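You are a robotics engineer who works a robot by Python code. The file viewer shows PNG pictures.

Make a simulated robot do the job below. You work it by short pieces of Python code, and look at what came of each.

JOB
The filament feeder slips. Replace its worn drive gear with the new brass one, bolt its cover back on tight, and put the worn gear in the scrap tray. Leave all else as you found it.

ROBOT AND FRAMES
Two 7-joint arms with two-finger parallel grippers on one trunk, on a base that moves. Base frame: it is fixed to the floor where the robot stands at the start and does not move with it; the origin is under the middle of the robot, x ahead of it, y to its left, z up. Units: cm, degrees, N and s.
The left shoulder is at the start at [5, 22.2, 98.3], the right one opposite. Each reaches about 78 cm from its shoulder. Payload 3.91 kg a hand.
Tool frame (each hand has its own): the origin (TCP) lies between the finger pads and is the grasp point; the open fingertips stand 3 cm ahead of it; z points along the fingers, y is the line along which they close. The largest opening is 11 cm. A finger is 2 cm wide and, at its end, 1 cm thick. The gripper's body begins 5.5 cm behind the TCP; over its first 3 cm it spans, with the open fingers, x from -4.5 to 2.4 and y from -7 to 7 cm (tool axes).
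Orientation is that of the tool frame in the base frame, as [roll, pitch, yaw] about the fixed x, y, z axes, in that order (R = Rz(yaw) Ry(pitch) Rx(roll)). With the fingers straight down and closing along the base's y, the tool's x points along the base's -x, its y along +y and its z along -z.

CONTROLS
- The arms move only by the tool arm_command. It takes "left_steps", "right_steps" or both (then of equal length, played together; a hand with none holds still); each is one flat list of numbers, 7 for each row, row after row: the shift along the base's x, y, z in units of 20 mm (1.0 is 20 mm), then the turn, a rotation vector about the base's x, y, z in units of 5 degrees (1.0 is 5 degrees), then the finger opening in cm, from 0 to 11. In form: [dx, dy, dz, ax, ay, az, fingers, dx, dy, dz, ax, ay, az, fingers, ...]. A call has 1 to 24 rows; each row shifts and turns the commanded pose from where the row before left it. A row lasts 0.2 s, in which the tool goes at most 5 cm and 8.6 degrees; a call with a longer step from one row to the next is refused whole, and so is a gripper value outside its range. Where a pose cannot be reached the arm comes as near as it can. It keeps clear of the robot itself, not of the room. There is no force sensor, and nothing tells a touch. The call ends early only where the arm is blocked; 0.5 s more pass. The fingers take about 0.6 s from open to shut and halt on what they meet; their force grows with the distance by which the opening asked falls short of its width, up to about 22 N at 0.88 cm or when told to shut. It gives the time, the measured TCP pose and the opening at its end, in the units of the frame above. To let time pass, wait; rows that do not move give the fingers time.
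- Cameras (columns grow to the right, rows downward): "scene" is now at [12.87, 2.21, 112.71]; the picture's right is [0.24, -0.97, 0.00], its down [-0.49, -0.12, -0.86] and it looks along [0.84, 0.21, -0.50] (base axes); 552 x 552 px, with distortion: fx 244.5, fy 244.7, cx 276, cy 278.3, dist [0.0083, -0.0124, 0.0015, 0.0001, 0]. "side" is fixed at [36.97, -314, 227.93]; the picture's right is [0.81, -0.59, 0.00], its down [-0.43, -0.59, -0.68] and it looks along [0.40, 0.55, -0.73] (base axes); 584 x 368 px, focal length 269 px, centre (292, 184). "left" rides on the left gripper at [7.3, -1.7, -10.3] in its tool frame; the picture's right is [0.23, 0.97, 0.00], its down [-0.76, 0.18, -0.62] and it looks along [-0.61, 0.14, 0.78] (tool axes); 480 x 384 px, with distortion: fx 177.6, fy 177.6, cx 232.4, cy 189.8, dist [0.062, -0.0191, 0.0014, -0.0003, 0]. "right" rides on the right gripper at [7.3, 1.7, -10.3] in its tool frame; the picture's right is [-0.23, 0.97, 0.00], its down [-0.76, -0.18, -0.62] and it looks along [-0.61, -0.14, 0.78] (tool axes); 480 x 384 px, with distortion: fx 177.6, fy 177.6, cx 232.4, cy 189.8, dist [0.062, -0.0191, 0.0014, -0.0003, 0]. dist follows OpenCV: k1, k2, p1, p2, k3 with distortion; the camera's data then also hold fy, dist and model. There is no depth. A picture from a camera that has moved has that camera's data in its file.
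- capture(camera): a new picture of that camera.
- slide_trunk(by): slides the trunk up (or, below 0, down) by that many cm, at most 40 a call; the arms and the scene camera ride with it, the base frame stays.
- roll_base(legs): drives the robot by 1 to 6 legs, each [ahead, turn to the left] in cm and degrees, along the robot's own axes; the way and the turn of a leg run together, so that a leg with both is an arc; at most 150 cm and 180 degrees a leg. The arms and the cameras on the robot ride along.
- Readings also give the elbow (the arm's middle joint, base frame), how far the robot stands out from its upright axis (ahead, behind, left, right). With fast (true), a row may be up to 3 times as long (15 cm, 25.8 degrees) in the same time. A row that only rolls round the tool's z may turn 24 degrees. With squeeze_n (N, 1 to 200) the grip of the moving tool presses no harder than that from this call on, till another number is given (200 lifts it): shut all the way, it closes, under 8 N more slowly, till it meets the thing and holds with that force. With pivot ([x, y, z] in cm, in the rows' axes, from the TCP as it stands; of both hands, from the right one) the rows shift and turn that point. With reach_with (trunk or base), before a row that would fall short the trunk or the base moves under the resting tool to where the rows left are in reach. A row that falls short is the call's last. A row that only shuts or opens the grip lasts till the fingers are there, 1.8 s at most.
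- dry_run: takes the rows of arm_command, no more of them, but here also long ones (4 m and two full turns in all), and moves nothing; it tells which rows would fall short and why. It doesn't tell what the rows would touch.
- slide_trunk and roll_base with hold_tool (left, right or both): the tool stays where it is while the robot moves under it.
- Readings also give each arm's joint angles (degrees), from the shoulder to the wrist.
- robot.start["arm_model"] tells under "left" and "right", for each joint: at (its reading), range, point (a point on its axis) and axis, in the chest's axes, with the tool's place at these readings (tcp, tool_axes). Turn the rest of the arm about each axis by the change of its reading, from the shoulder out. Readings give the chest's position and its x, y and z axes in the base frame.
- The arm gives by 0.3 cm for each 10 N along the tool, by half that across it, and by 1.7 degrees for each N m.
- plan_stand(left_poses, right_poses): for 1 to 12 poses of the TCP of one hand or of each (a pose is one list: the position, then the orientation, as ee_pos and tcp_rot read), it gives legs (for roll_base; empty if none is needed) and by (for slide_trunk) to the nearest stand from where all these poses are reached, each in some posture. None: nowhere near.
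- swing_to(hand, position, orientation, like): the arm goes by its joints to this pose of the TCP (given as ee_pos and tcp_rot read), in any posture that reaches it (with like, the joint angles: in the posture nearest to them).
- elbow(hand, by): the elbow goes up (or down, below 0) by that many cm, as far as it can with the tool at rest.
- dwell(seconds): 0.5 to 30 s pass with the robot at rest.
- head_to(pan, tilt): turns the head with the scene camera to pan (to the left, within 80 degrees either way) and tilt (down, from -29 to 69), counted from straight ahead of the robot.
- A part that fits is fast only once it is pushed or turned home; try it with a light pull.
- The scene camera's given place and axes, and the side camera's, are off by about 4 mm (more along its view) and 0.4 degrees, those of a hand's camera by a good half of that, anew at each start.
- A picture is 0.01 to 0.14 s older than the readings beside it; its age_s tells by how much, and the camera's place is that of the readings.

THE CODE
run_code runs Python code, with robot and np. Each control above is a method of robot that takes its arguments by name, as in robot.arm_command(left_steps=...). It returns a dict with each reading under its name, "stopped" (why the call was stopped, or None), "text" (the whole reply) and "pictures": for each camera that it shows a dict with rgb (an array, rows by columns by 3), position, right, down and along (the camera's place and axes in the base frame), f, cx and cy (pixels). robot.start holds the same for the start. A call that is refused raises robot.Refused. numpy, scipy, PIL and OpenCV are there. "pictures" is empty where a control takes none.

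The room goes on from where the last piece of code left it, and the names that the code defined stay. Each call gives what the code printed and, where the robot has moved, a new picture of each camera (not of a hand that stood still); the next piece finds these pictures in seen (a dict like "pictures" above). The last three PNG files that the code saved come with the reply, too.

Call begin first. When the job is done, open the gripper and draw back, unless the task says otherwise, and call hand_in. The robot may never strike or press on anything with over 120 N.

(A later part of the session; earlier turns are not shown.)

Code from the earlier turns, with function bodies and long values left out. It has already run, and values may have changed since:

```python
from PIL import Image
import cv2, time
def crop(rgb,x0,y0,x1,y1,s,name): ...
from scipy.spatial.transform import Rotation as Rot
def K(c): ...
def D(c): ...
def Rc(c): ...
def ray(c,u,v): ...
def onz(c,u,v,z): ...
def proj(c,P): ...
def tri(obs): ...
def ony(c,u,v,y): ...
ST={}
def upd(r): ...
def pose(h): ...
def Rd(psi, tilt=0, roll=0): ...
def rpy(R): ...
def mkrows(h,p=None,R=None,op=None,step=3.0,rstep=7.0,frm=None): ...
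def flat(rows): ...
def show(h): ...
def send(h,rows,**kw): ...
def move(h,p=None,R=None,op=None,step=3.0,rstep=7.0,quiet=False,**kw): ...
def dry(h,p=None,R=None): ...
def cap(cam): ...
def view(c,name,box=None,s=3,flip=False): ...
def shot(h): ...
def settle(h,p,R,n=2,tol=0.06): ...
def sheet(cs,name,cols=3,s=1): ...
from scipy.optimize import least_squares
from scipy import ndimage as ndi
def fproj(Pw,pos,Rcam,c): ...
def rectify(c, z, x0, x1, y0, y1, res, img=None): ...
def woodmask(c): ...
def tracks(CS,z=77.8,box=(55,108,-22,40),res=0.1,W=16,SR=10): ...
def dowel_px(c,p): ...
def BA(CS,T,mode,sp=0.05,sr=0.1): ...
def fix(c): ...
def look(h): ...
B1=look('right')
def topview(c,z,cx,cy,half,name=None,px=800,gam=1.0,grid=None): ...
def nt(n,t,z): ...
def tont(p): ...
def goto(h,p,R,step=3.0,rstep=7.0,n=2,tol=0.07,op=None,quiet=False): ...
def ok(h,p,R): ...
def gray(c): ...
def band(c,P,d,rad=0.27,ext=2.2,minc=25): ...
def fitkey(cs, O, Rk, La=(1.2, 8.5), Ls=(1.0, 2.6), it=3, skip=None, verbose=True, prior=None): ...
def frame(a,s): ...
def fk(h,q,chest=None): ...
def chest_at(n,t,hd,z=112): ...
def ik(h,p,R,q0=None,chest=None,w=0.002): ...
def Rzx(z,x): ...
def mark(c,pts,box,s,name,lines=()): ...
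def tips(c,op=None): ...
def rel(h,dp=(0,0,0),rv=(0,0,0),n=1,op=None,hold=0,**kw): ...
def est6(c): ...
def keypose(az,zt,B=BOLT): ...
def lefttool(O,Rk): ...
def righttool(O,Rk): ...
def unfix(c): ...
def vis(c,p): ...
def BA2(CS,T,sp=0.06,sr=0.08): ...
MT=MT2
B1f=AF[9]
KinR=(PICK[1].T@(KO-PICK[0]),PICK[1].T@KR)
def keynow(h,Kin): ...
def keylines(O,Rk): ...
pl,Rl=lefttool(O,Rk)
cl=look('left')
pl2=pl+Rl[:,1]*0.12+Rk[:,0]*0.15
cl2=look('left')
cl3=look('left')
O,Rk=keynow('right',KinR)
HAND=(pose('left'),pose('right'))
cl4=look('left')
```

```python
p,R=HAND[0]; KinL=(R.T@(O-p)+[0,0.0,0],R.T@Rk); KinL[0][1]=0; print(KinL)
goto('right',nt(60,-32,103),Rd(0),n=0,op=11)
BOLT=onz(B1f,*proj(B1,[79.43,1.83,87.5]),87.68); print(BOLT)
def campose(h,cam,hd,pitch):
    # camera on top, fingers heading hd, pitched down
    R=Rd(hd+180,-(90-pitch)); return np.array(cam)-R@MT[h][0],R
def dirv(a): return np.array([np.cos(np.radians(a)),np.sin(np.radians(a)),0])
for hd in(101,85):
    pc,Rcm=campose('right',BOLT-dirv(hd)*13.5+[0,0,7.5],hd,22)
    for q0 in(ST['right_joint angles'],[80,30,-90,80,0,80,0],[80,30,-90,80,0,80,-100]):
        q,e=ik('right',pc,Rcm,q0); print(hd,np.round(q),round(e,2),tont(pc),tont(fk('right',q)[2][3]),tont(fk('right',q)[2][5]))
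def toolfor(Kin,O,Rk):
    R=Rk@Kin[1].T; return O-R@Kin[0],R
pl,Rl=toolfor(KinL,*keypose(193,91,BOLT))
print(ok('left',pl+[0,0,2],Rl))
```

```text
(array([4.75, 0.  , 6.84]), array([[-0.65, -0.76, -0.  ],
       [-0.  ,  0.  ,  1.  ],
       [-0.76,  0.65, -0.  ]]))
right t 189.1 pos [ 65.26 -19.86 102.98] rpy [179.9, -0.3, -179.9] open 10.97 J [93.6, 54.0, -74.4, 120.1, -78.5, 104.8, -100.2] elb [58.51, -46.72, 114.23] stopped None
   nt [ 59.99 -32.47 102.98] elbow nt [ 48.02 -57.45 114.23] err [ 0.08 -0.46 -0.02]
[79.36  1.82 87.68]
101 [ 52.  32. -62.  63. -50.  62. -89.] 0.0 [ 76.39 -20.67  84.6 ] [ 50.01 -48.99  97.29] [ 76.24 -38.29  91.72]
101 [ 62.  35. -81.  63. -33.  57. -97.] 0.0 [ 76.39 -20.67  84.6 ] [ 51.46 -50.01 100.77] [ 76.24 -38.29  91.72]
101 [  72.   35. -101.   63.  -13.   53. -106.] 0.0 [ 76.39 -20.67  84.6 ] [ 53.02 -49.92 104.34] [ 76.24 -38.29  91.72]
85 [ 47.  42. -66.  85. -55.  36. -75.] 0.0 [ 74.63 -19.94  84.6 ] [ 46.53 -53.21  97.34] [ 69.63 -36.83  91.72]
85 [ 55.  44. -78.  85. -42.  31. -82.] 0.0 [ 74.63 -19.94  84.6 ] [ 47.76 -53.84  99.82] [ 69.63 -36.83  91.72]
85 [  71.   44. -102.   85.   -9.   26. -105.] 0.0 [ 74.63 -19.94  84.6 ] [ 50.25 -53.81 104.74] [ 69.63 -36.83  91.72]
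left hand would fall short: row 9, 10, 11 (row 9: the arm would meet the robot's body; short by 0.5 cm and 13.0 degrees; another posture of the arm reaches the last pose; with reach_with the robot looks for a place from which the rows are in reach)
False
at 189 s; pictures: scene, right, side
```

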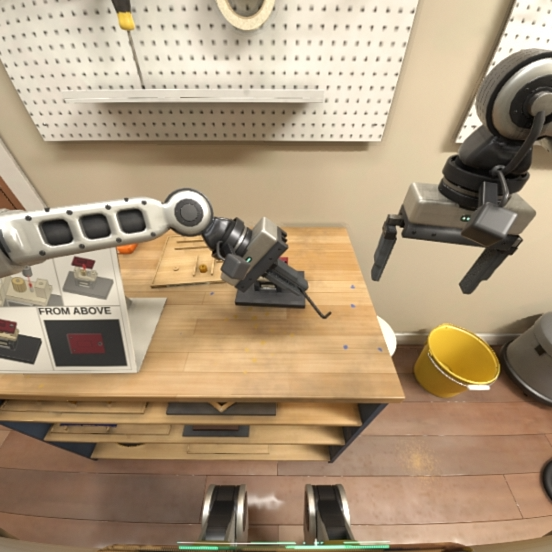

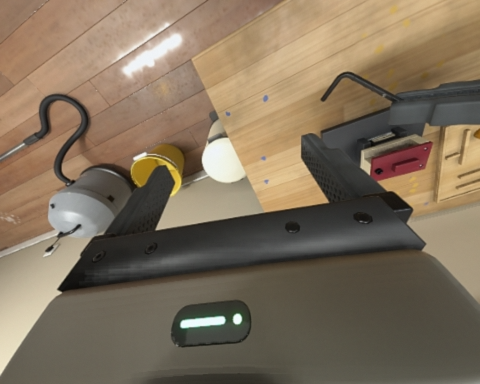

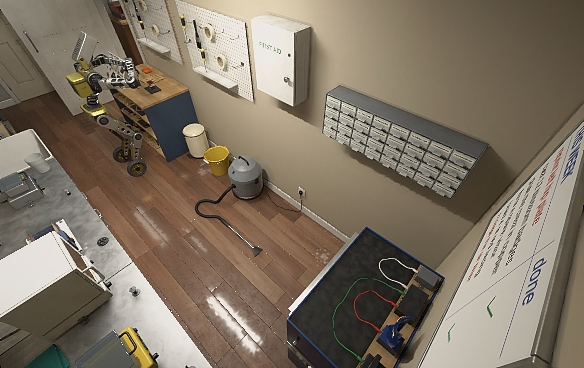

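```python
for p,R in((nt(66,-10,101),Rd(-30,0,0)),(nt(67,-11,102),Rd(-110,-10)),(pl+[0,0,3],Rl)):
    if not ok('left',p,R): break
    goto('left',p,R,n=0)
```

```text
left t 191.5 pos [ 66.51   3.24 101.09] rpy [179.9, -0.4, 150.1] open 0.43 J [105.7, 17.5, -95.8, 93.2, 105.0, -88.7, 32.9] elb [51.51, 27.97, 120.3] stopped None
   nt [ 65.82 -10.09 101.09] elbow nt [ 56.05  17.14 120.3 ] err [-0.16 -0.12  0.09]
left t 194.3 pos [ 68.     2.63 101.86] rpy [-179.8, -10.0, 69.8] open 0.43 J [104.7, 11.3, -93.4, 89.1, 97.5, -97.0, -45.2] elb [52.9, 24.9, 120.07] stopped None
   nt [ 67.16 -10.98 101.86] elbow nt [ 56.8   13.85 120.07] err [ 0.15  0.05 -0.14]
left t 196.8 pos [71.09 -0.21 98.28] rpy [-179.9, -49.7, 13.0] open 0.43 J [110.1, 7.4, -110.8, 111.5, 53.5, -81.3, -66.6] elb [52.83, 22.91, 121.7] stopped None
   nt [ 69.62 -14.38  98.28] elbow nt [ 56.34  11.92 121.7 ] err [-0.2  -0.14  0.17]
at 197 s; pictures: scene, left, side
```

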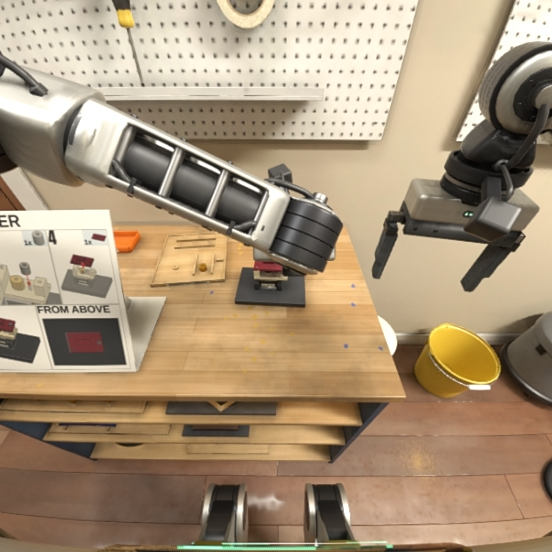

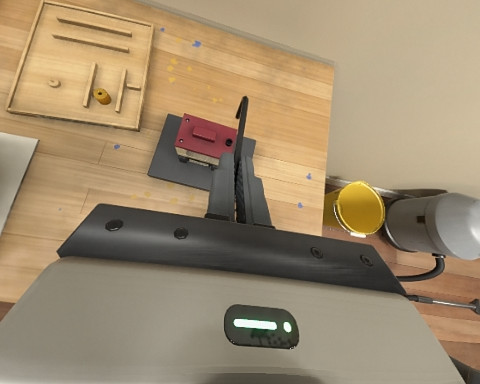

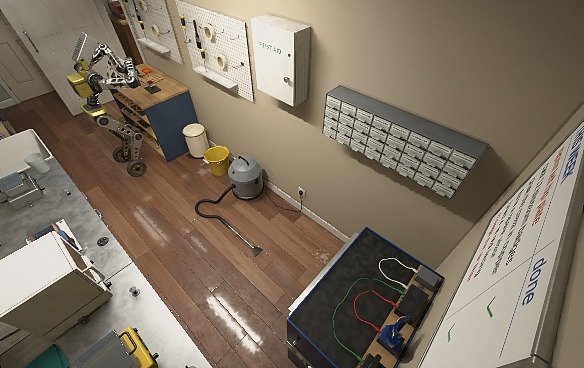

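```python
pc,Rcm=campose('right',BOLT-dirv(101)*13.5+[0,0,8],101,22)
p1=pc-dirv(101)*6+[0,0,6]
if ok('right',p1,Rcm): goto('right',p1,Rcm,n=0)
if ok('right',pc,Rcm): goto('right',pc+[0,0,1],Rcm,n=0,step=1.5)
pl,Rl=toolfor(KinL,*keypose(193,90,BOLT)); goto('left',pl,Rl,n=1)
cl=look('left'); cr=look('right'); O,Rk=keynow('left',KinL)
mark(cr,[O,O+3.3*Rk[:,1],BOLT],(150,0,350,140),6,'a.png')
mark(cl,[O,O+3.3*Rk[:,1],BOLT],(190,80,280,170),9,'b.png')
```

```text
right t 200.3 pos [ 79.95 -10.58  90.94] rpy [-178.8, -68.0, 99.7] open 10.97 J [60.3, 43.6, -66.6, 70.2, -42.4, 65.8, -85.3] elb [58.93, -42.91, 101.38] stopped None
   nt [ 76.24 -26.31  90.94] elbow nt [ 49.19 -53.8  101.38] err [-0.18  0.34 -0.16]
right t 201.7 pos [78.85 -4.89 86.36] rpy [179.7, -67.8, 101.4] open 10.97 J [56.9, 35.3, -68.2, 66.9, -45.4, 59.4, -87.7] elb [59.71, -39.05, 98.78] stopped None
   nt [ 76.29 -20.51  86.36] elbow nt [ 50.73 -50.17  98.78] err [-0.13  0.14  0.26]
left t 203.2 pos [71.48 -0.12 94.  ] rpy [-179.5, -49.6, 13.0] open 0.43 J [104.9, 5.3, -114.9, 109.3, 48.0, -80.5, -63.3] elb [54.04, 22.14, 118.86] stopped None
   nt [ 70.02 -14.37  94.  ] elbow nt [ 57.37  10.92 118.86] err [ 0.19 -0.05 -0.11]
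at 203 s; pictures: scene, right, left, side, a.png, b.png
```

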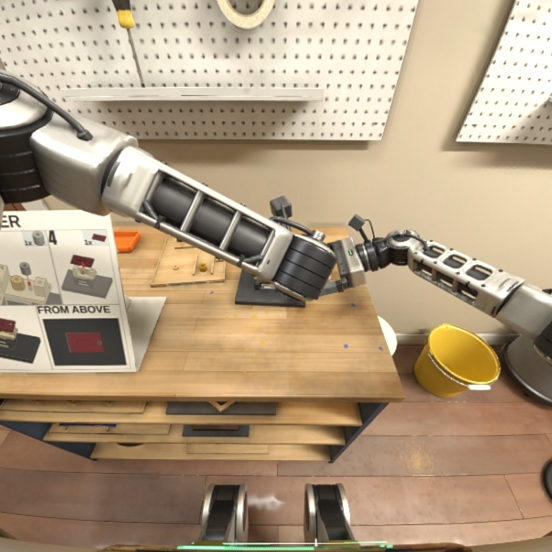

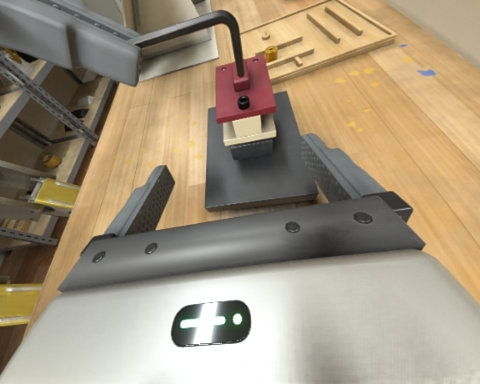

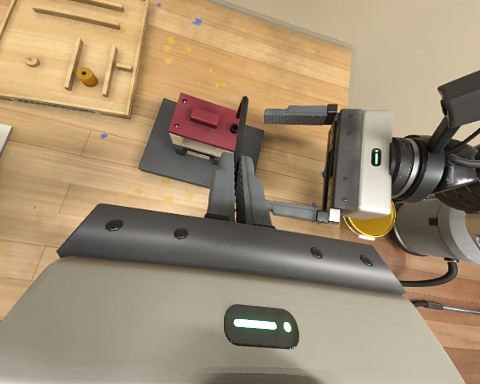

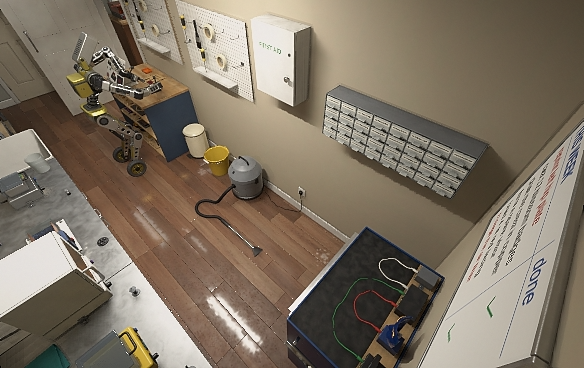

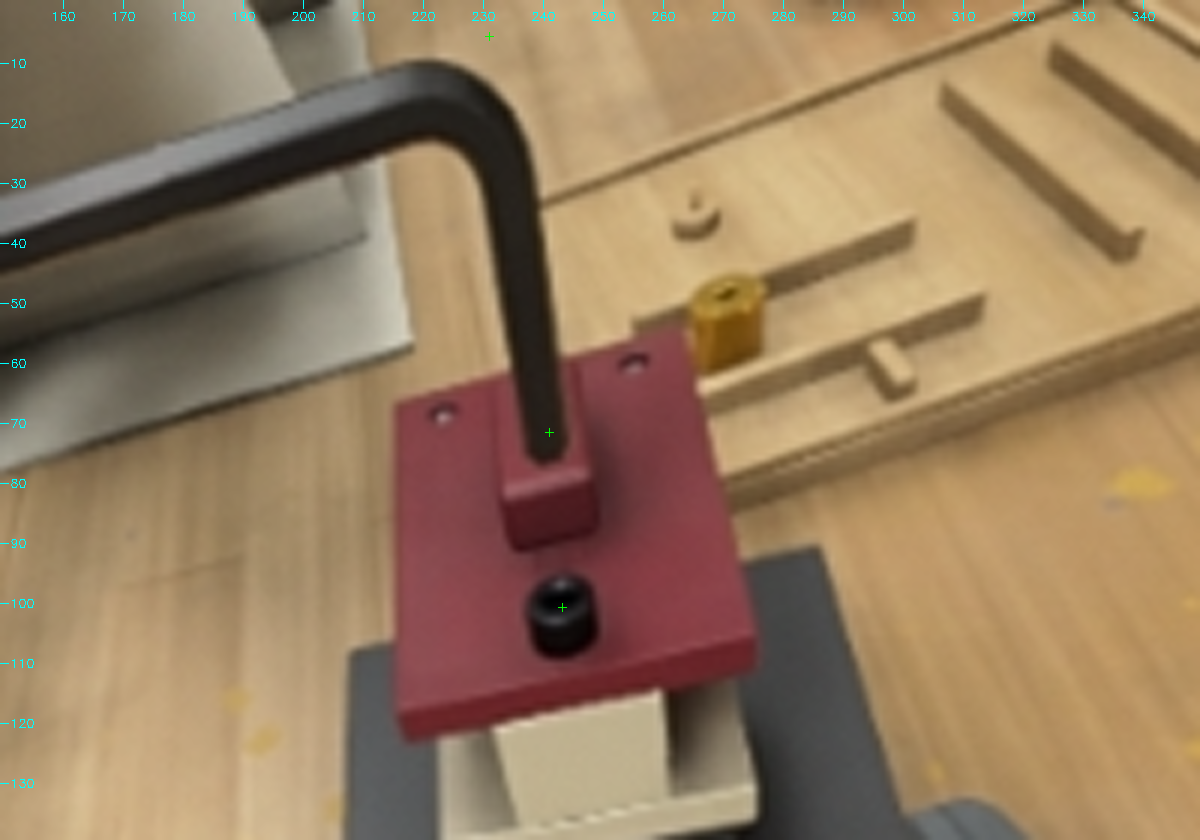

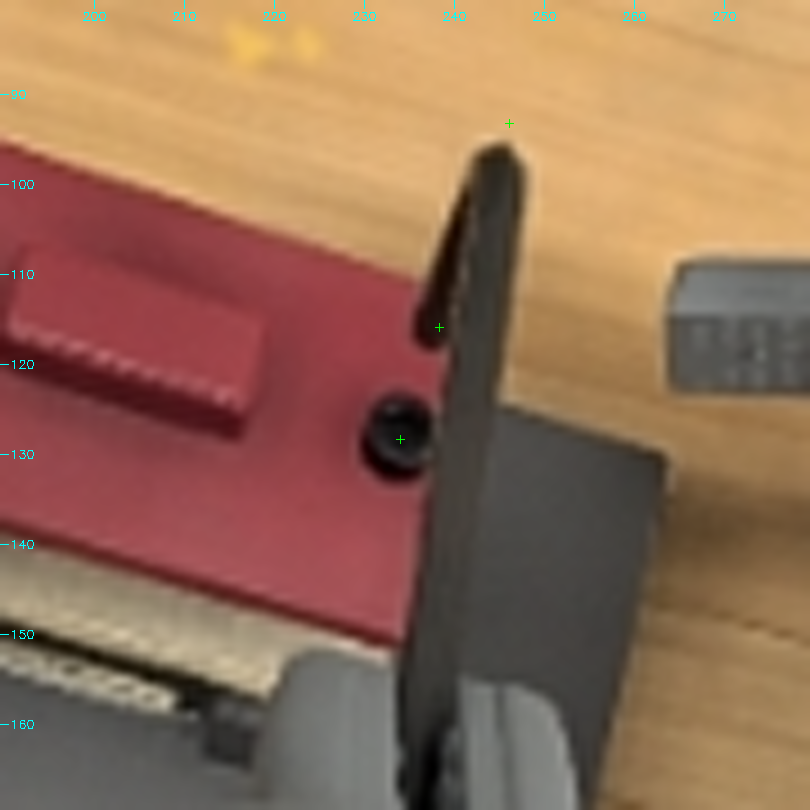

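```python
def circ(C,r,n=48,ax=(0,0,1)):
    F=frame(ax,[1,0.01,0.02] if abs(ax[0])<.9 else [0,1,0]); t=np.linspace(0,2*np.pi,n,endpoint=False)
    return np.array(C)+r*(np.cos(t)[:,None]*F[:,1]+np.sin(t)[:,None]*F[:,2])
def segd(p,a,b):
    t=np.clip((p-a)@(b-a)/((b-a)@(b-a)),0,1); return np.linalg.norm(p-a-t*(b-a))
def cylfit(c,top,r,h,avoid=(),img=None,minc=30,it=3,sign=1):
    g=gray(c) if img is None else img
    pts=np.vstack([proj(c,circ(top,r-.03)),proj(c,circ(top-[0,0,.03],r)),proj(c,circ(top-[0,0,h],r))]); H=pts[cv2.convexHull(pts.astype(np.float32),returnPoints=False)[:,0]]
    L_=np.r_[0,np.cumsum(np.linalg.norm(np.diff(np.vstack([H,H[:1]]),axis=0),axis=1))]; ss=np.arange(0,L_[-1],0.7); Hc=np.vstack([H,H[:1]])
    f=lambda s:np.c_[np.interp(s%L_[-1],L_,Hc[:,0]),np.interp(s%L_[-1],L_,Hc[:,1])]
    Q=f(ss); Tn=f(ss+.4)-f(ss-.4); N=np.c_[Tn[:,1],-Tn[:,0]]; N/=np.linalg.norm(N,axis=1)[:,None]; N*=np.sign(((Q-Q.mean(0))*N).sum(1))[:,None]
    sh=np.zeros(2); s=np.arange(-3,3.01,0.1)
    for _ in range(it):
        A=[];b=[]
        for q,nn in zip(Q+sh,N):
            if any(segd(q+nn*1.5,a,e)<w for a,e,w in avoid): continue
            pr=sign*ndi.map_coordinates(g,(q+s[:,None]*nn)[:,::-1].T,order=3,prefilter=False,mode='nearest'); d=np.gradient(pr); j=np.argmax(d)
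            if pr[min(j+15,60)]-pr[max(j-15,0)]<minc or j<3 or j>57: continue
            A.append([*nn,1]);b.append(s[j])
        if len(b)<6: return None
        A=np.array(A);b=np.array(b); so=least_squares(lambda x:np.r_[A@x-b,x[2]*1.0],np.zeros(3),loss='soft_l1',f_scale=.2); sh+=so.x[:2]
    return proj(c,top)+sh,len(b),so.x[2].round(2),np.std(so.fun).round(2)
def anchor(c,P,uv):
    o,d=ray(c,*uv); v=np.array(P)-o; c=dict(c); c['position']=o+(v-d*(v@d)); return c
def keyavoid(c,O,Rk):
    o=[]
    for a,b in keylines(O,Rk):
        m=(a+b)/2; w=np.linalg.norm(proj(c,m+0.29*np.array(c['right']))-proj(c,m)); o.append((proj(c,a),proj(c,b),w+2))
    return o
def keymeas(cl,cr,Kin,B=None,verbose=True):
    B=BOLT if B is None else B
    O,Rk=cl['tp']+cl['tR']@Kin[0],cl['tR']@Kin[1]; cs=[]
    for c in(cl,cr):
        f=cylfit(c,B,0.5,0.6,keyavoid(c,O,Rk)); 
        if verbose: print(c['h'],'bolt px',f,'shift',f[0]-proj(c,B))
        cs.append(anchor(c,B,f[0]))
    return cs,O,Rk
cs,O,Rk=keymeas(cl,cr,KinL)
O,Rk=fitkey(cs,O,Rk,La=(1.2,4.6),Ls=(1.0,2.9),it=5)
print(O+3.3*Rk[:,1]-BOLT, np.degrees(np.arctan2(Rk[1,0],Rk[0,0])))
mark(cs[1],[O,O+3.3*Rk[:,1],BOLT]+list(circ(O+3.3*Rk[:,1],.28,6)),(150,0,300,120),8,'a.png',keylines(O,Rk))
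mark(cs[0],[O,O+3.3*Rk[:,1],BOLT],(200,80,280,160),10,'b.png',keylines(O,Rk))
```

```text
left bolt px (array([234.33, 126.83]), 24, np.float64(-0.32), np.float64(0.12)) shift [ 0.42 -1.42]
right bolt px (array([242.69,  99.09]), 64, np.float64(-0.42), np.float64(0.62)) shift [-0.56 -1.58]
numpy/_core/fromnumeric.py:3860: RuntimeWarning: Mean of empty slice.
  return _methods._mean(a, axis=axis, dtype=dtype,
numpy/_core/_methods.py:144: RuntimeWarning: invalid value encountered in scalar divide
  ret = ret.dtype.type(ret / rcount)
n [(0, 0), (0, 0)] rms 0.0 width nan O [79.49  2.86 97.93] a [-0.96 -0.27  0.11] s [ 0.02 -0.46 -0.89]
[ 0.21 -0.47  7.31] -164.5011020421348
at 203 s; pictures: a.png, b.png
```

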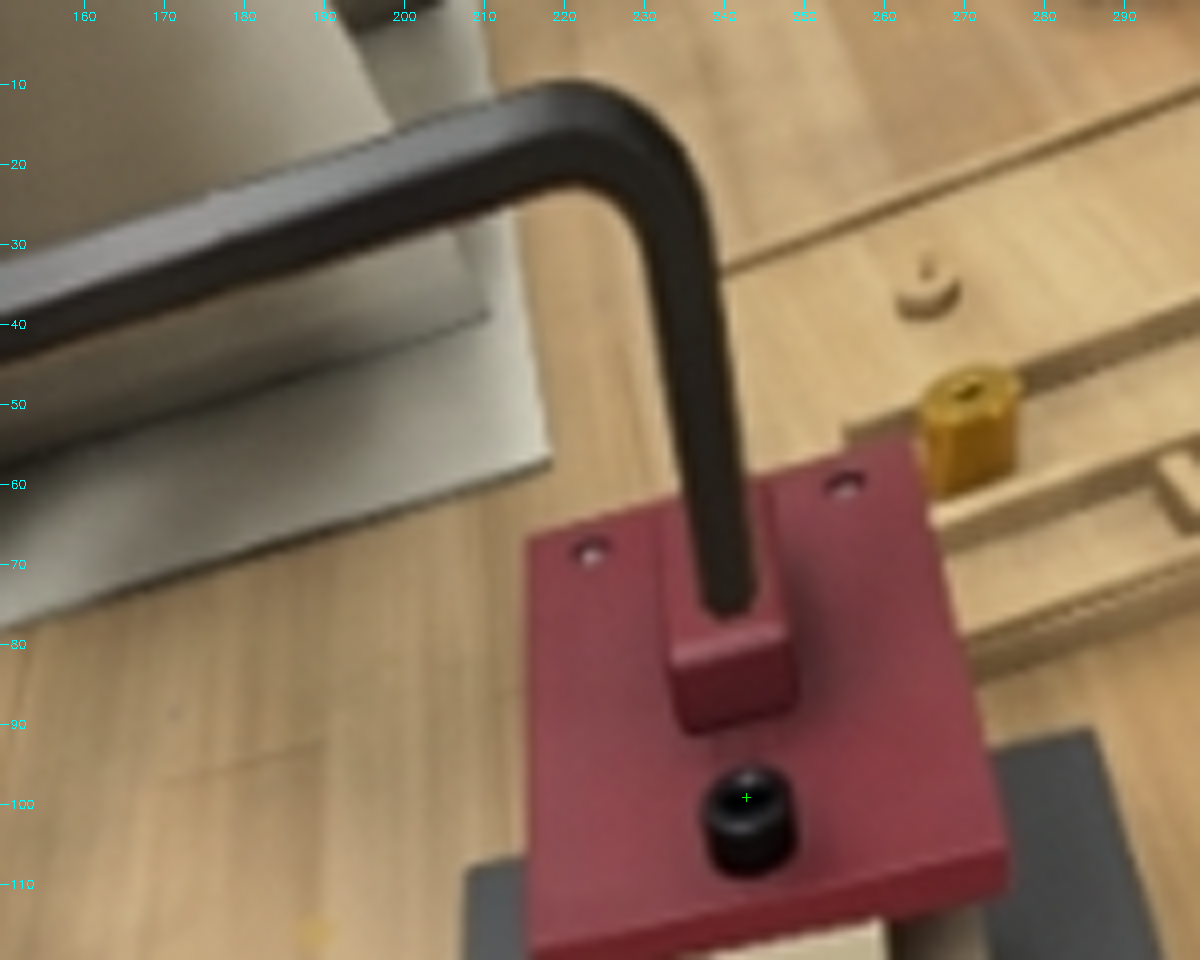

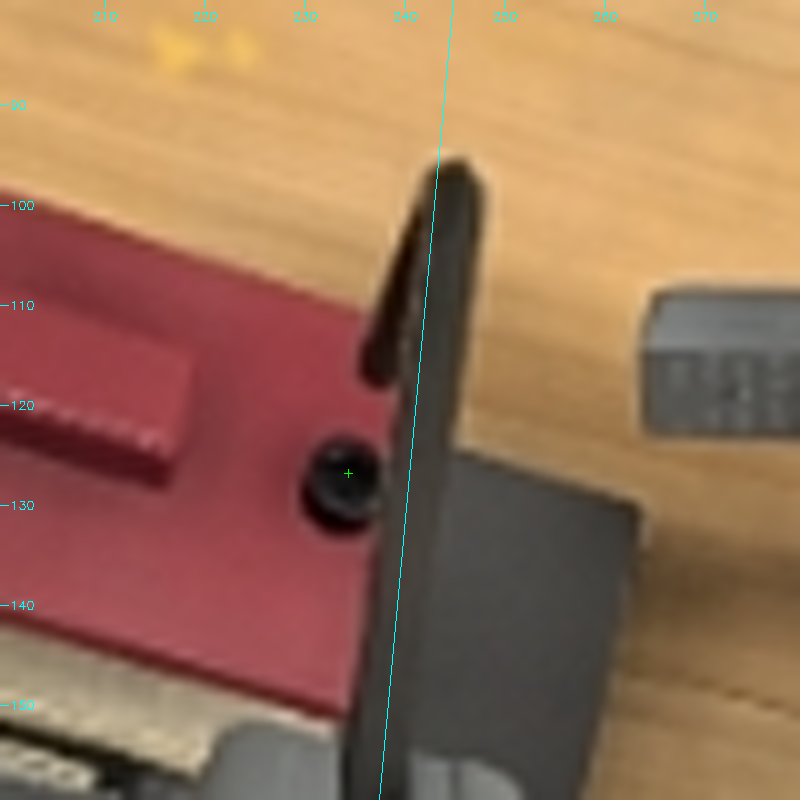

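```python
BOLT[2]=87.78
cs,O,Rk=keymeas(cl,cr,KinL)
def linres(c,a,b,uv):
    ts=np.linspace(-.1,1.1,25); pp=proj(c,a+ts[:,None]*(b-a)); i=np.argmin(np.linalg.norm((pp[1:]+pp[:-1])/2-uv,axis=1)); e=pp[i+1]-pp[i]; e/=np.linalg.norm(e); d=np.array(uv)-pp[i]
    return e[0]*d[1]-e[1]*d[0]
def fitman(cs,O,Rk,tipobs,lines,Ls=3.3):
    def res(x):
        R=Rot.from_rotvec(x[3:6]).as_matrix()@Rk; o=O+x[:3]; tip=o+(Ls+x[6])*R[:,1]
        r=[proj(cs[i],tip)-uv for i,uv in tipobs]
        r.append([linres(cs[i],o,o+(6 if ax==0 else 3.3)*R[:,ax],uv) for i,ax,uv in lines])
        return np.r_[np.concatenate(r),x[:3]*.5,x[3:6]*3,x[6]*2]
    s=least_squares(res,np.zeros(7)); R=Rot.from_rotvec(s.x[3:6]).as_matrix()@Rk
    print('res',s.fun[:-7],'Ls',Ls+s.x[6]); return O+s.x[:3],R,Ls+s.x[6]
O,Rk,LS=fitman(cs,O,Rk,[(0,(237.2,116.0)),(1,(240.4,74.3))],[(1,1,(236.1,40)),(1,1,(239.85,70)),(1,0,(160,36.7)),(1,0,(200,22)),(0,0,(244.7,100)),(0,0,(237.05,150))])
print(O,Rk,O+LS*Rk[:,1]-BOLT, np.degrees(np.arctan2(Rk[1,0],Rk[0,0])))
tpl=cl['tp']+cs[0]['position']-cl['position']
KinL2=(cl['tR'].T@(O-tpl),cl['tR'].T@Rk); print(KinL,KinL2)
```

```text
left bolt px (array([234.36, 126.82]), 24, np.float64(-0.31), np.float64(0.11)) shift [ 0.31 -0.98]
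right bolt px (array([242.67,  99.05]), 65, np.float64(-0.45), np.float64(0.62)) shift [-0.39 -0.48]
res [-0.03  0.08  0.5  -0.12 -0.72  0.37 -0.38  0.37 -0.1   0.12] Ls 3.310914040062087
[79.5   1.81 92.92] [[-0.97  0.    0.23]
 [-0.23  0.03 -0.97]
 [-0.01 -1.   -0.03]] [0.15 0.09 1.83] -166.42019998449263
(array([4.75, 0.  , 6.84]), array([[-0.65, -0.76, -0.  ],
       [-0.  ,  0.  ,  1.  ],
       [-0.76,  0.65, -0.  ]])) (array([ 4.63, -0.01,  7.02]), array([[-0.66, -0.76, -0.01],
       [ 0.  , -0.02,  1.  ],
       [-0.76,  0.66,  0.02]]))
at 203 s; pictures: none, as the robot has not moved
```

```python
KinL=KinL2; LS=3.31; TIPPX=np.array([237.2,116.0])
def band2(c,P,d,rad=0.28,minc=22):
    a=proj(c,P); b=proj(c,P+0.1*d); e=(b-a)/np.linalg.norm(b-a); nn=np.array([-e[1],e[0]])
    vd=P-c['position']; sd=np.cross(vd,d); sd/=np.linalg.norm(sd); w=abs((proj(c,P+rad*sd)-a)@nn)
    s=np.arange(-w-7,w+7,0.1); pts=a+s[:,None]*nn
    if pts.min()<1: return None
    pr=np.mean([ndi.map_coordinates(gray(c),(pts+k*e)[:,::-1].T,order=3,prefilter=False) for k in(-1,0,1)],0); g=np.gradient(pr)*10
    best=None
    for W in range(int(w*20*0.75),int(w*20*1.15)):
        sc=np.minimum(-g[:-W],g[W:])+0.2*(g[W:]-g[:-W]); j=np.argmax(sc)
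        if best is None or sc[j]>best[0]: best=(sc[j],s[j]+W*0.05,W*0.1)
    if best[0]<minc*0.5: return None
    return a+nn*best[1]
def tipmeas(B=None,name=None,Lsr=(1.0,2.3),anch=True):
    B=BOLT if B is None else B
    cl=look('left'); cr=look('right')
    O,Rk=cl['tp']+cl['tR']@KinL[0],cl['tR']@KinL[1]; tip=O+LS*Rk[:,1]
    global CRfix
    f=cylfit(cl,B,0.5,0.6,keyavoid(cl,O,Rk))
    if anch:
        g=cylfit(cr,B,0.5,0.6,keyavoid(cr,O,Rk)); CRfix=anchor(cr,B,g[0])
    cr=dict(CRfix,rgb=cr['rgb']); cr.pop('g',None)
    ob=[(ax,band2(cr,O+l*Rk[:,ax],Rk[:,ax])) for ax,rg in((1,Lsr),(0,(1.2,4.5))) for l in np.linspace(*rg,7)]; ob=[o for o in ob if o[1] is not None]
    cla=anchor(cl,B,f[0]) if f else cl
    def res(x):
        return np.r_[[linres(cr,O+x,O+x+(6 if ax==0 else 3.3)*Rk[:,ax],uv) for ax,uv in ob],(proj(cla,tip+x)-TIPPX)*[3,1]]
    s=least_squares(res,np.zeros(3),loss='soft_l1',f_scale=.4); e=tip+s.x-B
    print('tip-bolt',np.round(e,3),'reading',tip-B,'n',len(ob),'rms',np.std(s.fun).round(2),'left fit',f and f[1:],'s',Rk[:,1].round(3),'az',round(np.degrees(np.arctan2(Rk[1,0],Rk[0,0]))%360,1))
    if name:
        u,v=proj(cr,B); mark(cr,[B,tip+s.x],(u-40,v-60,u+30,v+20),9,'t1.png'); mark(cla,[B,tip+s.x],(200,90,270,170),9,'t2.png')
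        Image.fromarray(np.hstack([np.array(Image.open(n_))[:700,:620] for n_ in('t1.png','t2.png')])).save(name)
        import os; os.remove('t1.png'); os.remove('t2.png')
    return e
e=tipmeas()
O,Rk=keypose(193,BOLT[2]+0.5,BOLT); pl,Rl=toolfor(KinL,O,Rk); p0,R0=pose('left')
rv=Rot.from_matrix(Rl@R0.T).as_rotvec(degrees=True); print(rv)
tipv=R0@(KinL[0]+LS*KinL[1][:,1])
rel('left',-e+[0,0,0.5],rv,n=4,pivot=list(tipv)); show('left')
e=tipmeas(name='a.png')
```

```text
tip-bolt [0.17 0.09 1.83] reading [0.24 0.1  1.89] n 13 rms 1.57 left fit (24, np.float64(-0.33), np.float64(0.12)) s [ 0.    0.03 -1.  ] az 193.6
[-1.63  0.17 -0.59]
left t 204.5 pos [71.33 -0.07 92.65] rpy [177.9, -49.3, 14.4] open 0.43 J [103.2, 6.1, -115.9, 109.8, 45.4, -79.1, -61.6] elb [53.91, 22.56, 118.0] stopped None
tip-bolt [ 0.06 -0.1   0.25] reading [ 0.12 -0.06  0.5 ] n 14 rms 1.28 left fit (21, np.float64(-0.29), np.float64(0.11)) s [ 0.01 -0.   -1.  ] az 193.0
at 204 s; pictures: scene, left, side, a.png
```

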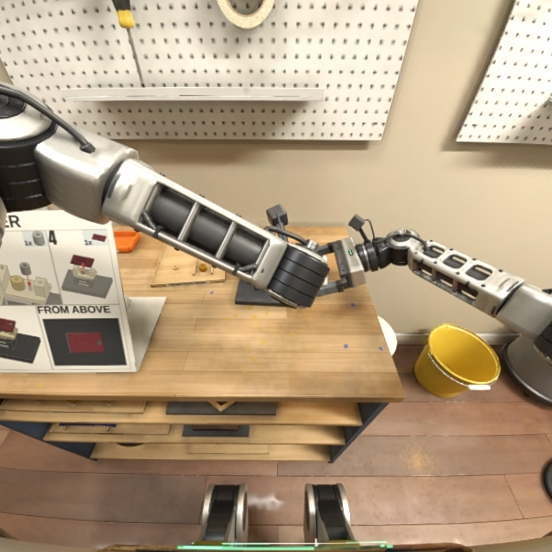

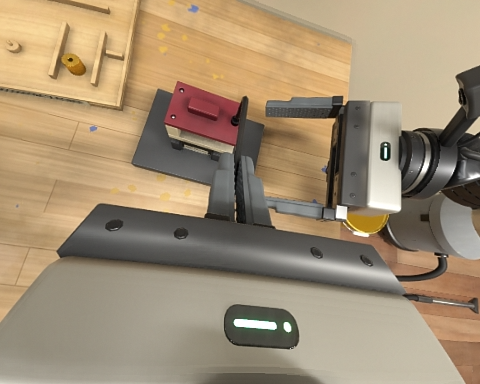

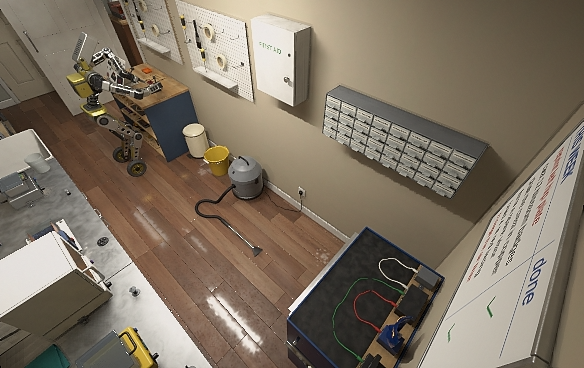

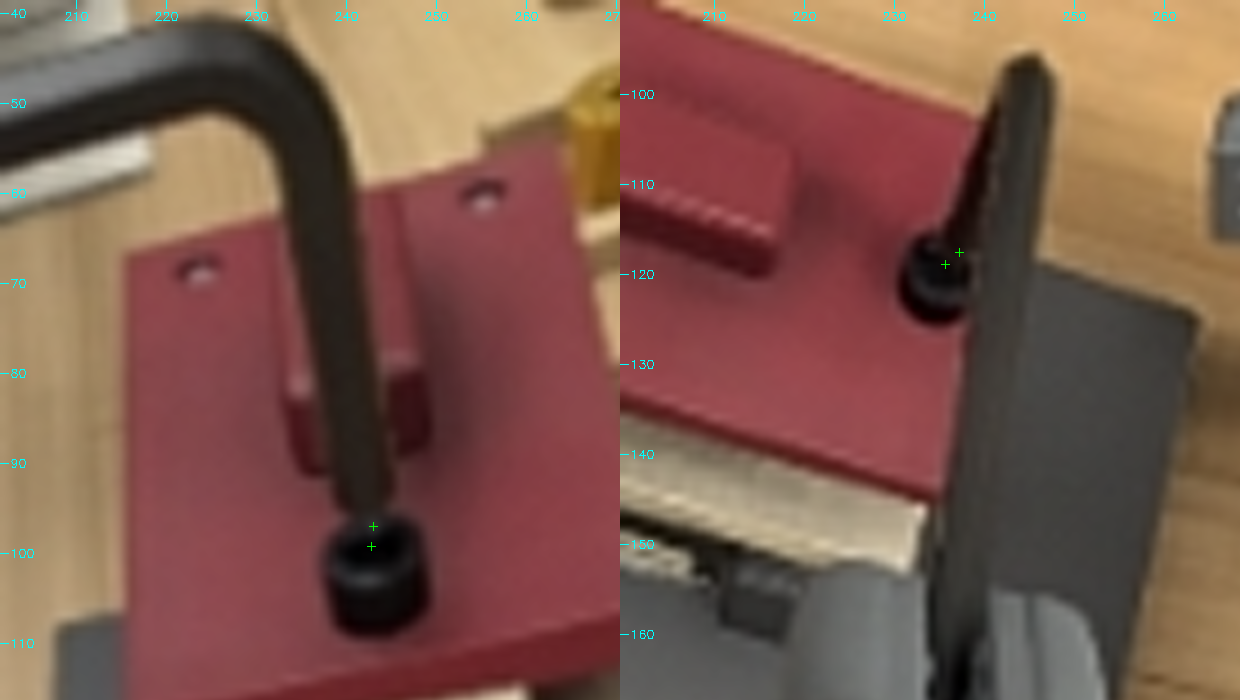

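```python
def bendtop(c,O,Rk):
    # outer silhouette of the bend, along the diagonal
    dg=-(Rk[:,0]+Rk[:,1])/2**.5; P=O-dg*0.05; a=proj(c,P); nn=proj(c,P+.1*dg)-a; k=np.linalg.norm(nn); nn/=k; s=np.arange(-8,8,.1)
    pr=ndi.map_coordinates(gray(c),(a+s[:,None]*nn)[:,::-1].T,order=3,prefilter=False); return a+nn*s[np.argmax(np.gradient(pr))]
def lowedge(c,P,Rk):
    a=proj(c,P+0.28*Rk[:,1]); e=proj(c,P+0.28*Rk[:,1]+.1*Rk[:,0])-a; e/=np.linalg.norm(e); nn=np.array([-e[1],e[0]]); nn*=np.sign(nn[1]); s=np.arange(-7,9,.1)
    pr=np.mean([ndi.map_coordinates(gray(c),(a+k*e+s[:,None]*nn)[:,::-1].T,order=3,prefilter=False) for k in(-1,0,1)],0); g=np.gradient(pr)*(1/(pr+10)); return a+nn*s[np.argmax(g)]
def tipmeas(B=None,name=None,Lsr=(1.0,2.3),anch=False):
    B=BOLT if B is None else B
    cl=look('left'); cr=look('right')
    O,Rk=cl['tp']+cl['tR']@KinL[0],cl['tR']@KinL[1]; tip=O+LS*Rk[:,1]
    global CRfix,LAST
    f=cylfit(cl,B,0.5,0.6,keyavoid(cl,O,Rk))
    g=cylfit(cr,B,0.5,0.6,keyavoid(cr,O,Rk)); cr=anchor(cr,B,g[0])
    ob=[band2(cr,O+l*Rk[:,1],Rk[:,1]) for l in np.linspace(*Lsr,7)]; ob=[o for o in ob if o is not None]
    lo=[lowedge(cr,O+l*Rk[:,0],Rk) for l in np.linspace(1.2,3,5)]
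    cla=anchor(cl,B,f[0]) if f else cl
    vd=O-cr['position']; up=np.cross(vd,Rk[:,0]); up/=np.linalg.norm(up); up*=np.sign(up@Rk[:,1])
    def res(x):
        return np.r_[[linres(cr,O+x,O+x+3.3*Rk[:,1],uv) for uv in ob],[linres(cr,O+x+.27*up,O+x+.27*up+6*Rk[:,0],uv) for uv in lo],(proj(cla,tip+x)-TIPPX)*[3,1]]
    s=least_squares(res,np.zeros(3),loss='soft_l1',f_scale=.4); e=tip+s.x-B
    print('tip-bolt',[round(v,3) for v in e],'reading',tip-B,'n',len(ob),'rms',np.std(s.fun).round(2),'left fit',f and f[1],'s',Rk[:,1].round(3),'az',round(np.degrees(np.arctan2(Rk[1,0],Rk[0,0]))%360,1))
    LAST=(cl,cr)
    if name:
        u,v=proj(cr,B); mark(cr,[B,tip+s.x],(u-50,v-62,u+30,v+16),9,'t1.png'); mark(cla,[B,tip+s.x],(205,90,270,170),9,'t2.png')
        Image.fromarray(np.hstack([np.array(Image.open(n_))[:690] for n_ in('t1.png','t2.png')])).save(name)
        import os; os.remove('t1.png'); os.remove('t2.png')
    return e
e=tipmeas()
rel('left',-e+[0,0,0.2],n=2); e=tipmeas(name='a.png')
```

```text
tip-bolt [np.float64(0.044), np.float64(-0.036), np.float64(0.537)] reading [ 0.12 -0.06  0.5 ] n 7 rms 0.16 left fit 21 s [ 0.01 -0.   -1.  ] az 193.0
tip-bolt [np.float64(0.05), np.float64(-0.029), np.float64(0.117)] reading [-0.   -0.01  0.03] n 7 rms 0.13 left fit 21 s [ 0. -0. -1.] az 193.3
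at 205 s; pictures: scene, left, side, a.png
```

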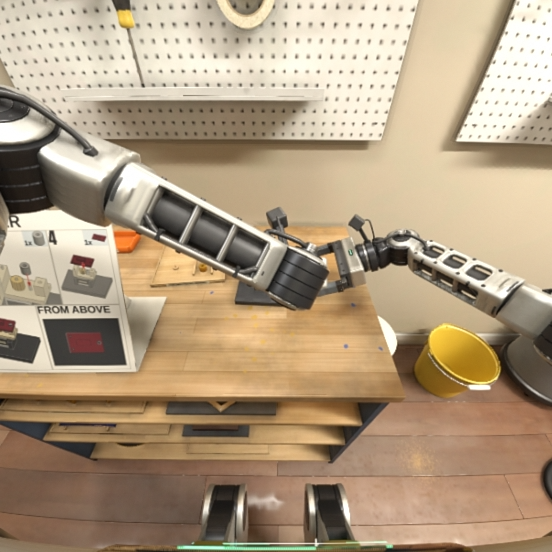

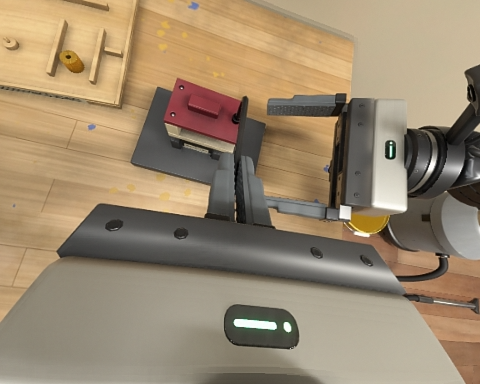

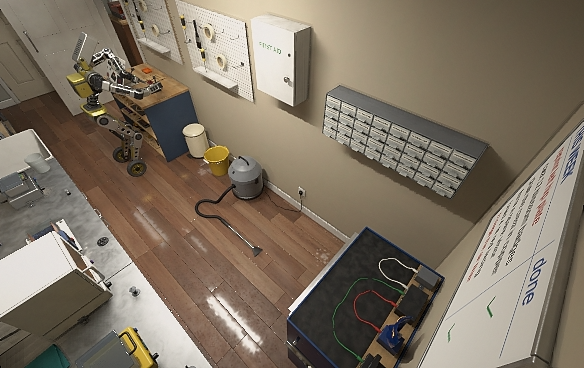

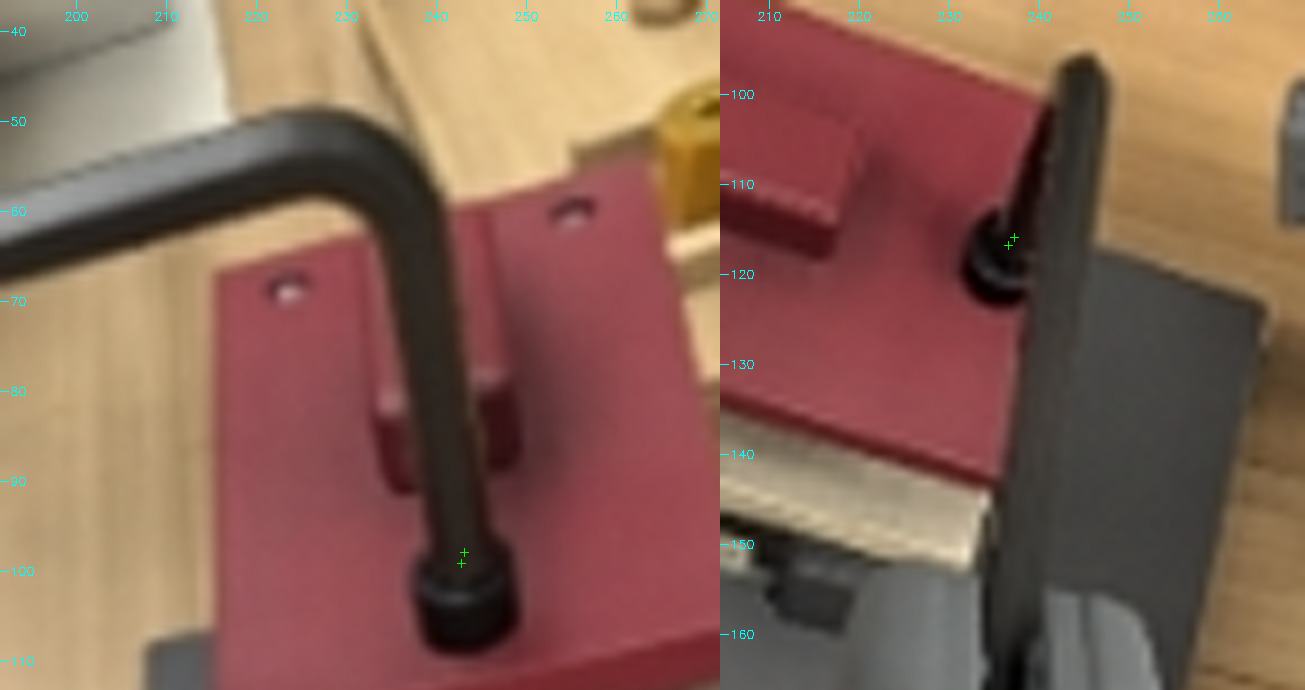

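```python
rel('left',[-0.04,0.03,-0.25],n=2); e=tipmeas(); show('left')
rel('left',[0,0,-0.25],n=2); e=tipmeas(name='a.png'); show('left')
```

```text
tip-bolt [np.float64(0.022), np.float64(0.066), np.float64(-0.06)] reading [ 0.05  0.1  -0.1 ] n 7 rms 0.13 left fit 18 s [ 0. -0. -1.] az 193.2
left t 205.7 pos [71.27  0.08 92.08] rpy [177.7, -49.1, 14.7] open 0.43 J [102.5, 6.0, -116.5, 109.7, 44.5, -78.9, -61.0] elb [54.3, 22.63, 117.65] stopped None
tip-bolt [np.float64(0.018), np.float64(0.047), np.float64(-0.305)] reading [ 0.08 -0.07 -0.17] n 7 rms 0.14 left fit 18 s [ 0.01 -0.   -1.  ] az 193.2
left t 206.3 pos [71.29 -0.11 91.97] rpy [177.8, -49.4, 14.7] open 0.43 J [102.2, 5.9, -116.8, 109.6, 44.0, -79.0, -60.7] elb [54.62, 22.48, 117.22] stopped None
at 206 s; pictures: scene, left, side, a.png
```

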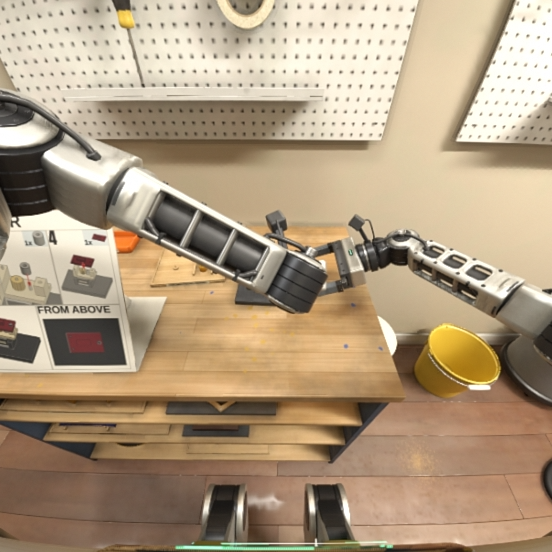

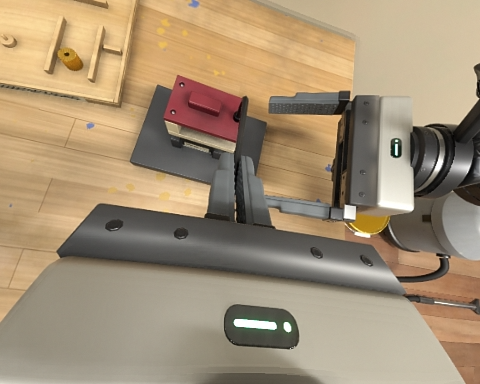

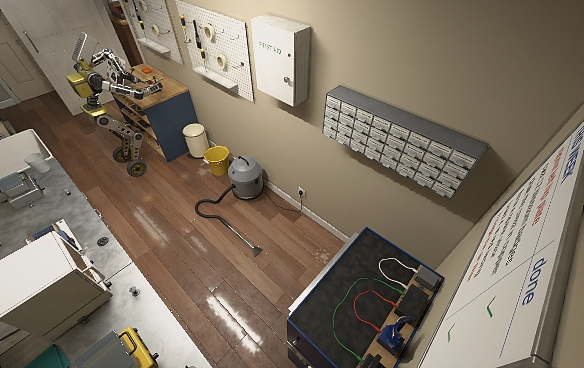

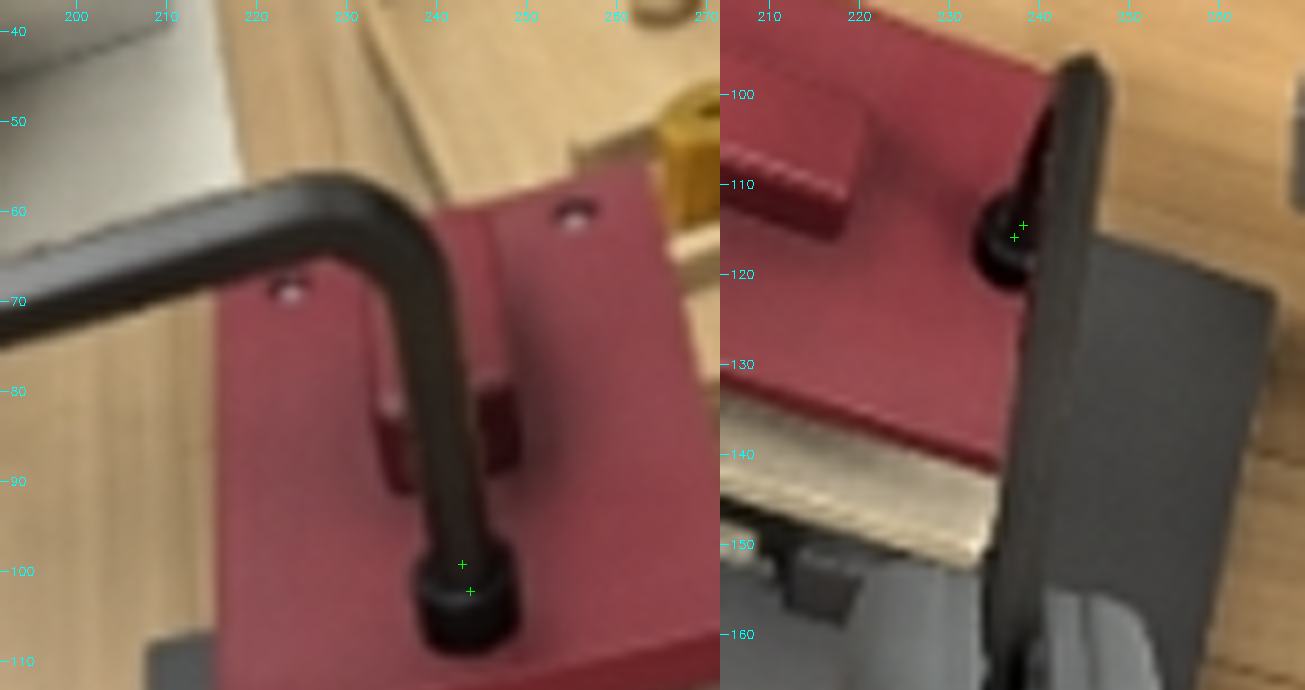

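```python
rel('left',[0,0,-0.2],n=2); e=tipmeas(name='a.png'); show('left')
```

```text
tip-bolt [np.float64(0.009), np.float64(0.043), np.float64(-0.314)] reading [ 0.04 -0.07 -0.25] n 7 rms 0.14 left fit 20 s [ 0.01 -0.   -1.  ] az 193.0
left t 206.8 pos [71.23 -0.08 91.86] rpy [177.8, -49.6, 14.5] open 0.43 J [102.0, 5.7, -116.9, 109.6, 43.7, -79.2, -60.5] elb [54.24, 22.35, 117.54] stopped None
at 207 s; pictures: scene, side, a.png
```

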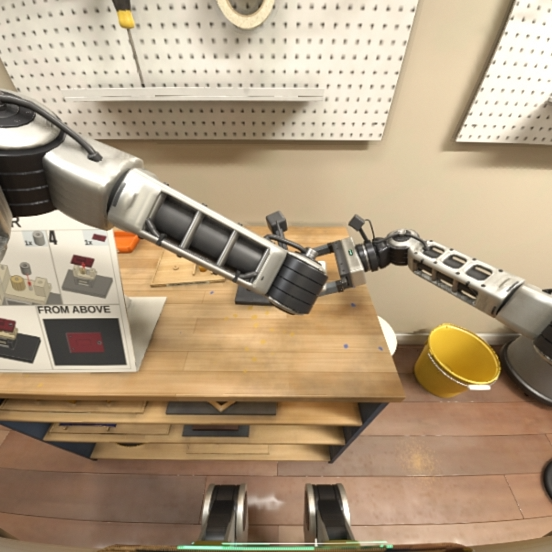

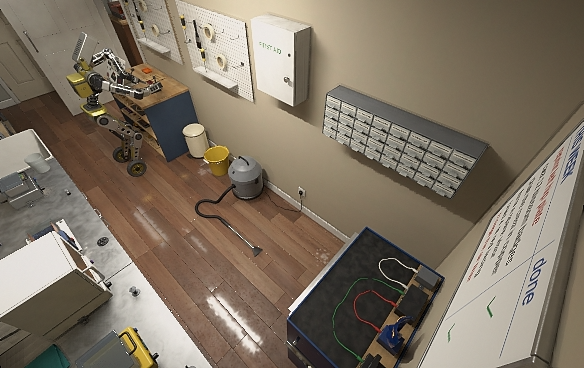

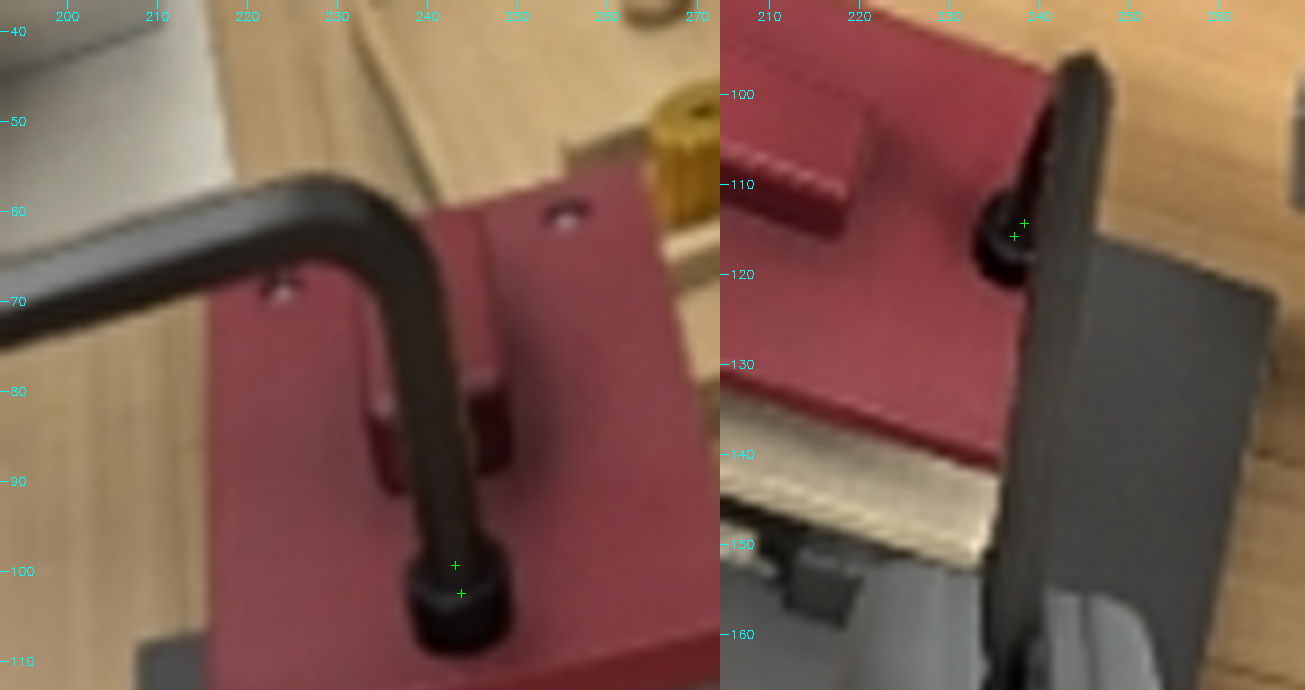

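```python
p,R=pose('right'); rel('right',-dirv(101)*7+dirv(11)*3+[0,0,2],n=5); show('right')
def azL():
    a=pose('left')[1]@KinL[1][:,0]; return np.degrees(np.arctan2(a[1],a[0]))%360
def turnkey(deg,n=2,dz=0):
    p,R=pose('left'); tipv=R@(KinL[0]+LS*KinL[1][:,1])
    rel('left',(0,0,dz),(0,0,deg),n=n,pivot=list(tipv))
    p,R=pose('left'); tip=p+R@(KinL[0]+LS*KinL[1][:,1]); return azL(),tip-BOLT,R@KinL[1][:,1],ST['left_opening'],ST['stopped']
SEQ=[look('left')]; cmd=azL()
for i in range(4):
    r_=turnkey(4); cmd+=4; print(round(cmd,1),r_); SEQ.append(look('left'))
def strip(cs,box,s,name):
    Image.fromarray(np.hstack([cv2.resize(k['rgb'][box[1]:box[3],box[0]:box[2]],None,fx=s,fy=s,interpolation=cv2.INTER_CUBIC) for k in cs])).save(name)
strip(SEQ,(205,85,265,200),5,'a.png')
c=look('right'); view(c,'b.png',(100,20,300,170),5)
```

```text
right t 208.2 pos [ 83.37 -11.32  88.17] rpy [179.5, -67.9, 101.4] open 10.97 J [61.0, 35.5, -65.3, 52.3, -43.2, 73.3, -93.2] elb [60.3, -39.18, 100.5] stopped None
197.0 (np.float64(197.04241498189302), array([-0.  ,  0.09, -0.44]), array([ 0.01,  0.  , -1.  ]), 0.43, None)
201.0 (np.float64(200.86901747033772), array([-0.04, -0.05, -0.46]), array([ 0.  ,  0.01, -1.  ]), 0.43, None)
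205.0 (np.float64(205.1445506321142), array([-0.06,  0.1 , -0.4 ]), array([ 0.  ,  0.01, -1.  ]), 0.43, None)
209.0 (np.float64(209.04243263755922), array([-0.04, -0.01, -0.48]), array([ 0.,  0., -1.]), 0.43, None)
at 211 s; pictures: scene, right, left, side, a.png, b.png
```

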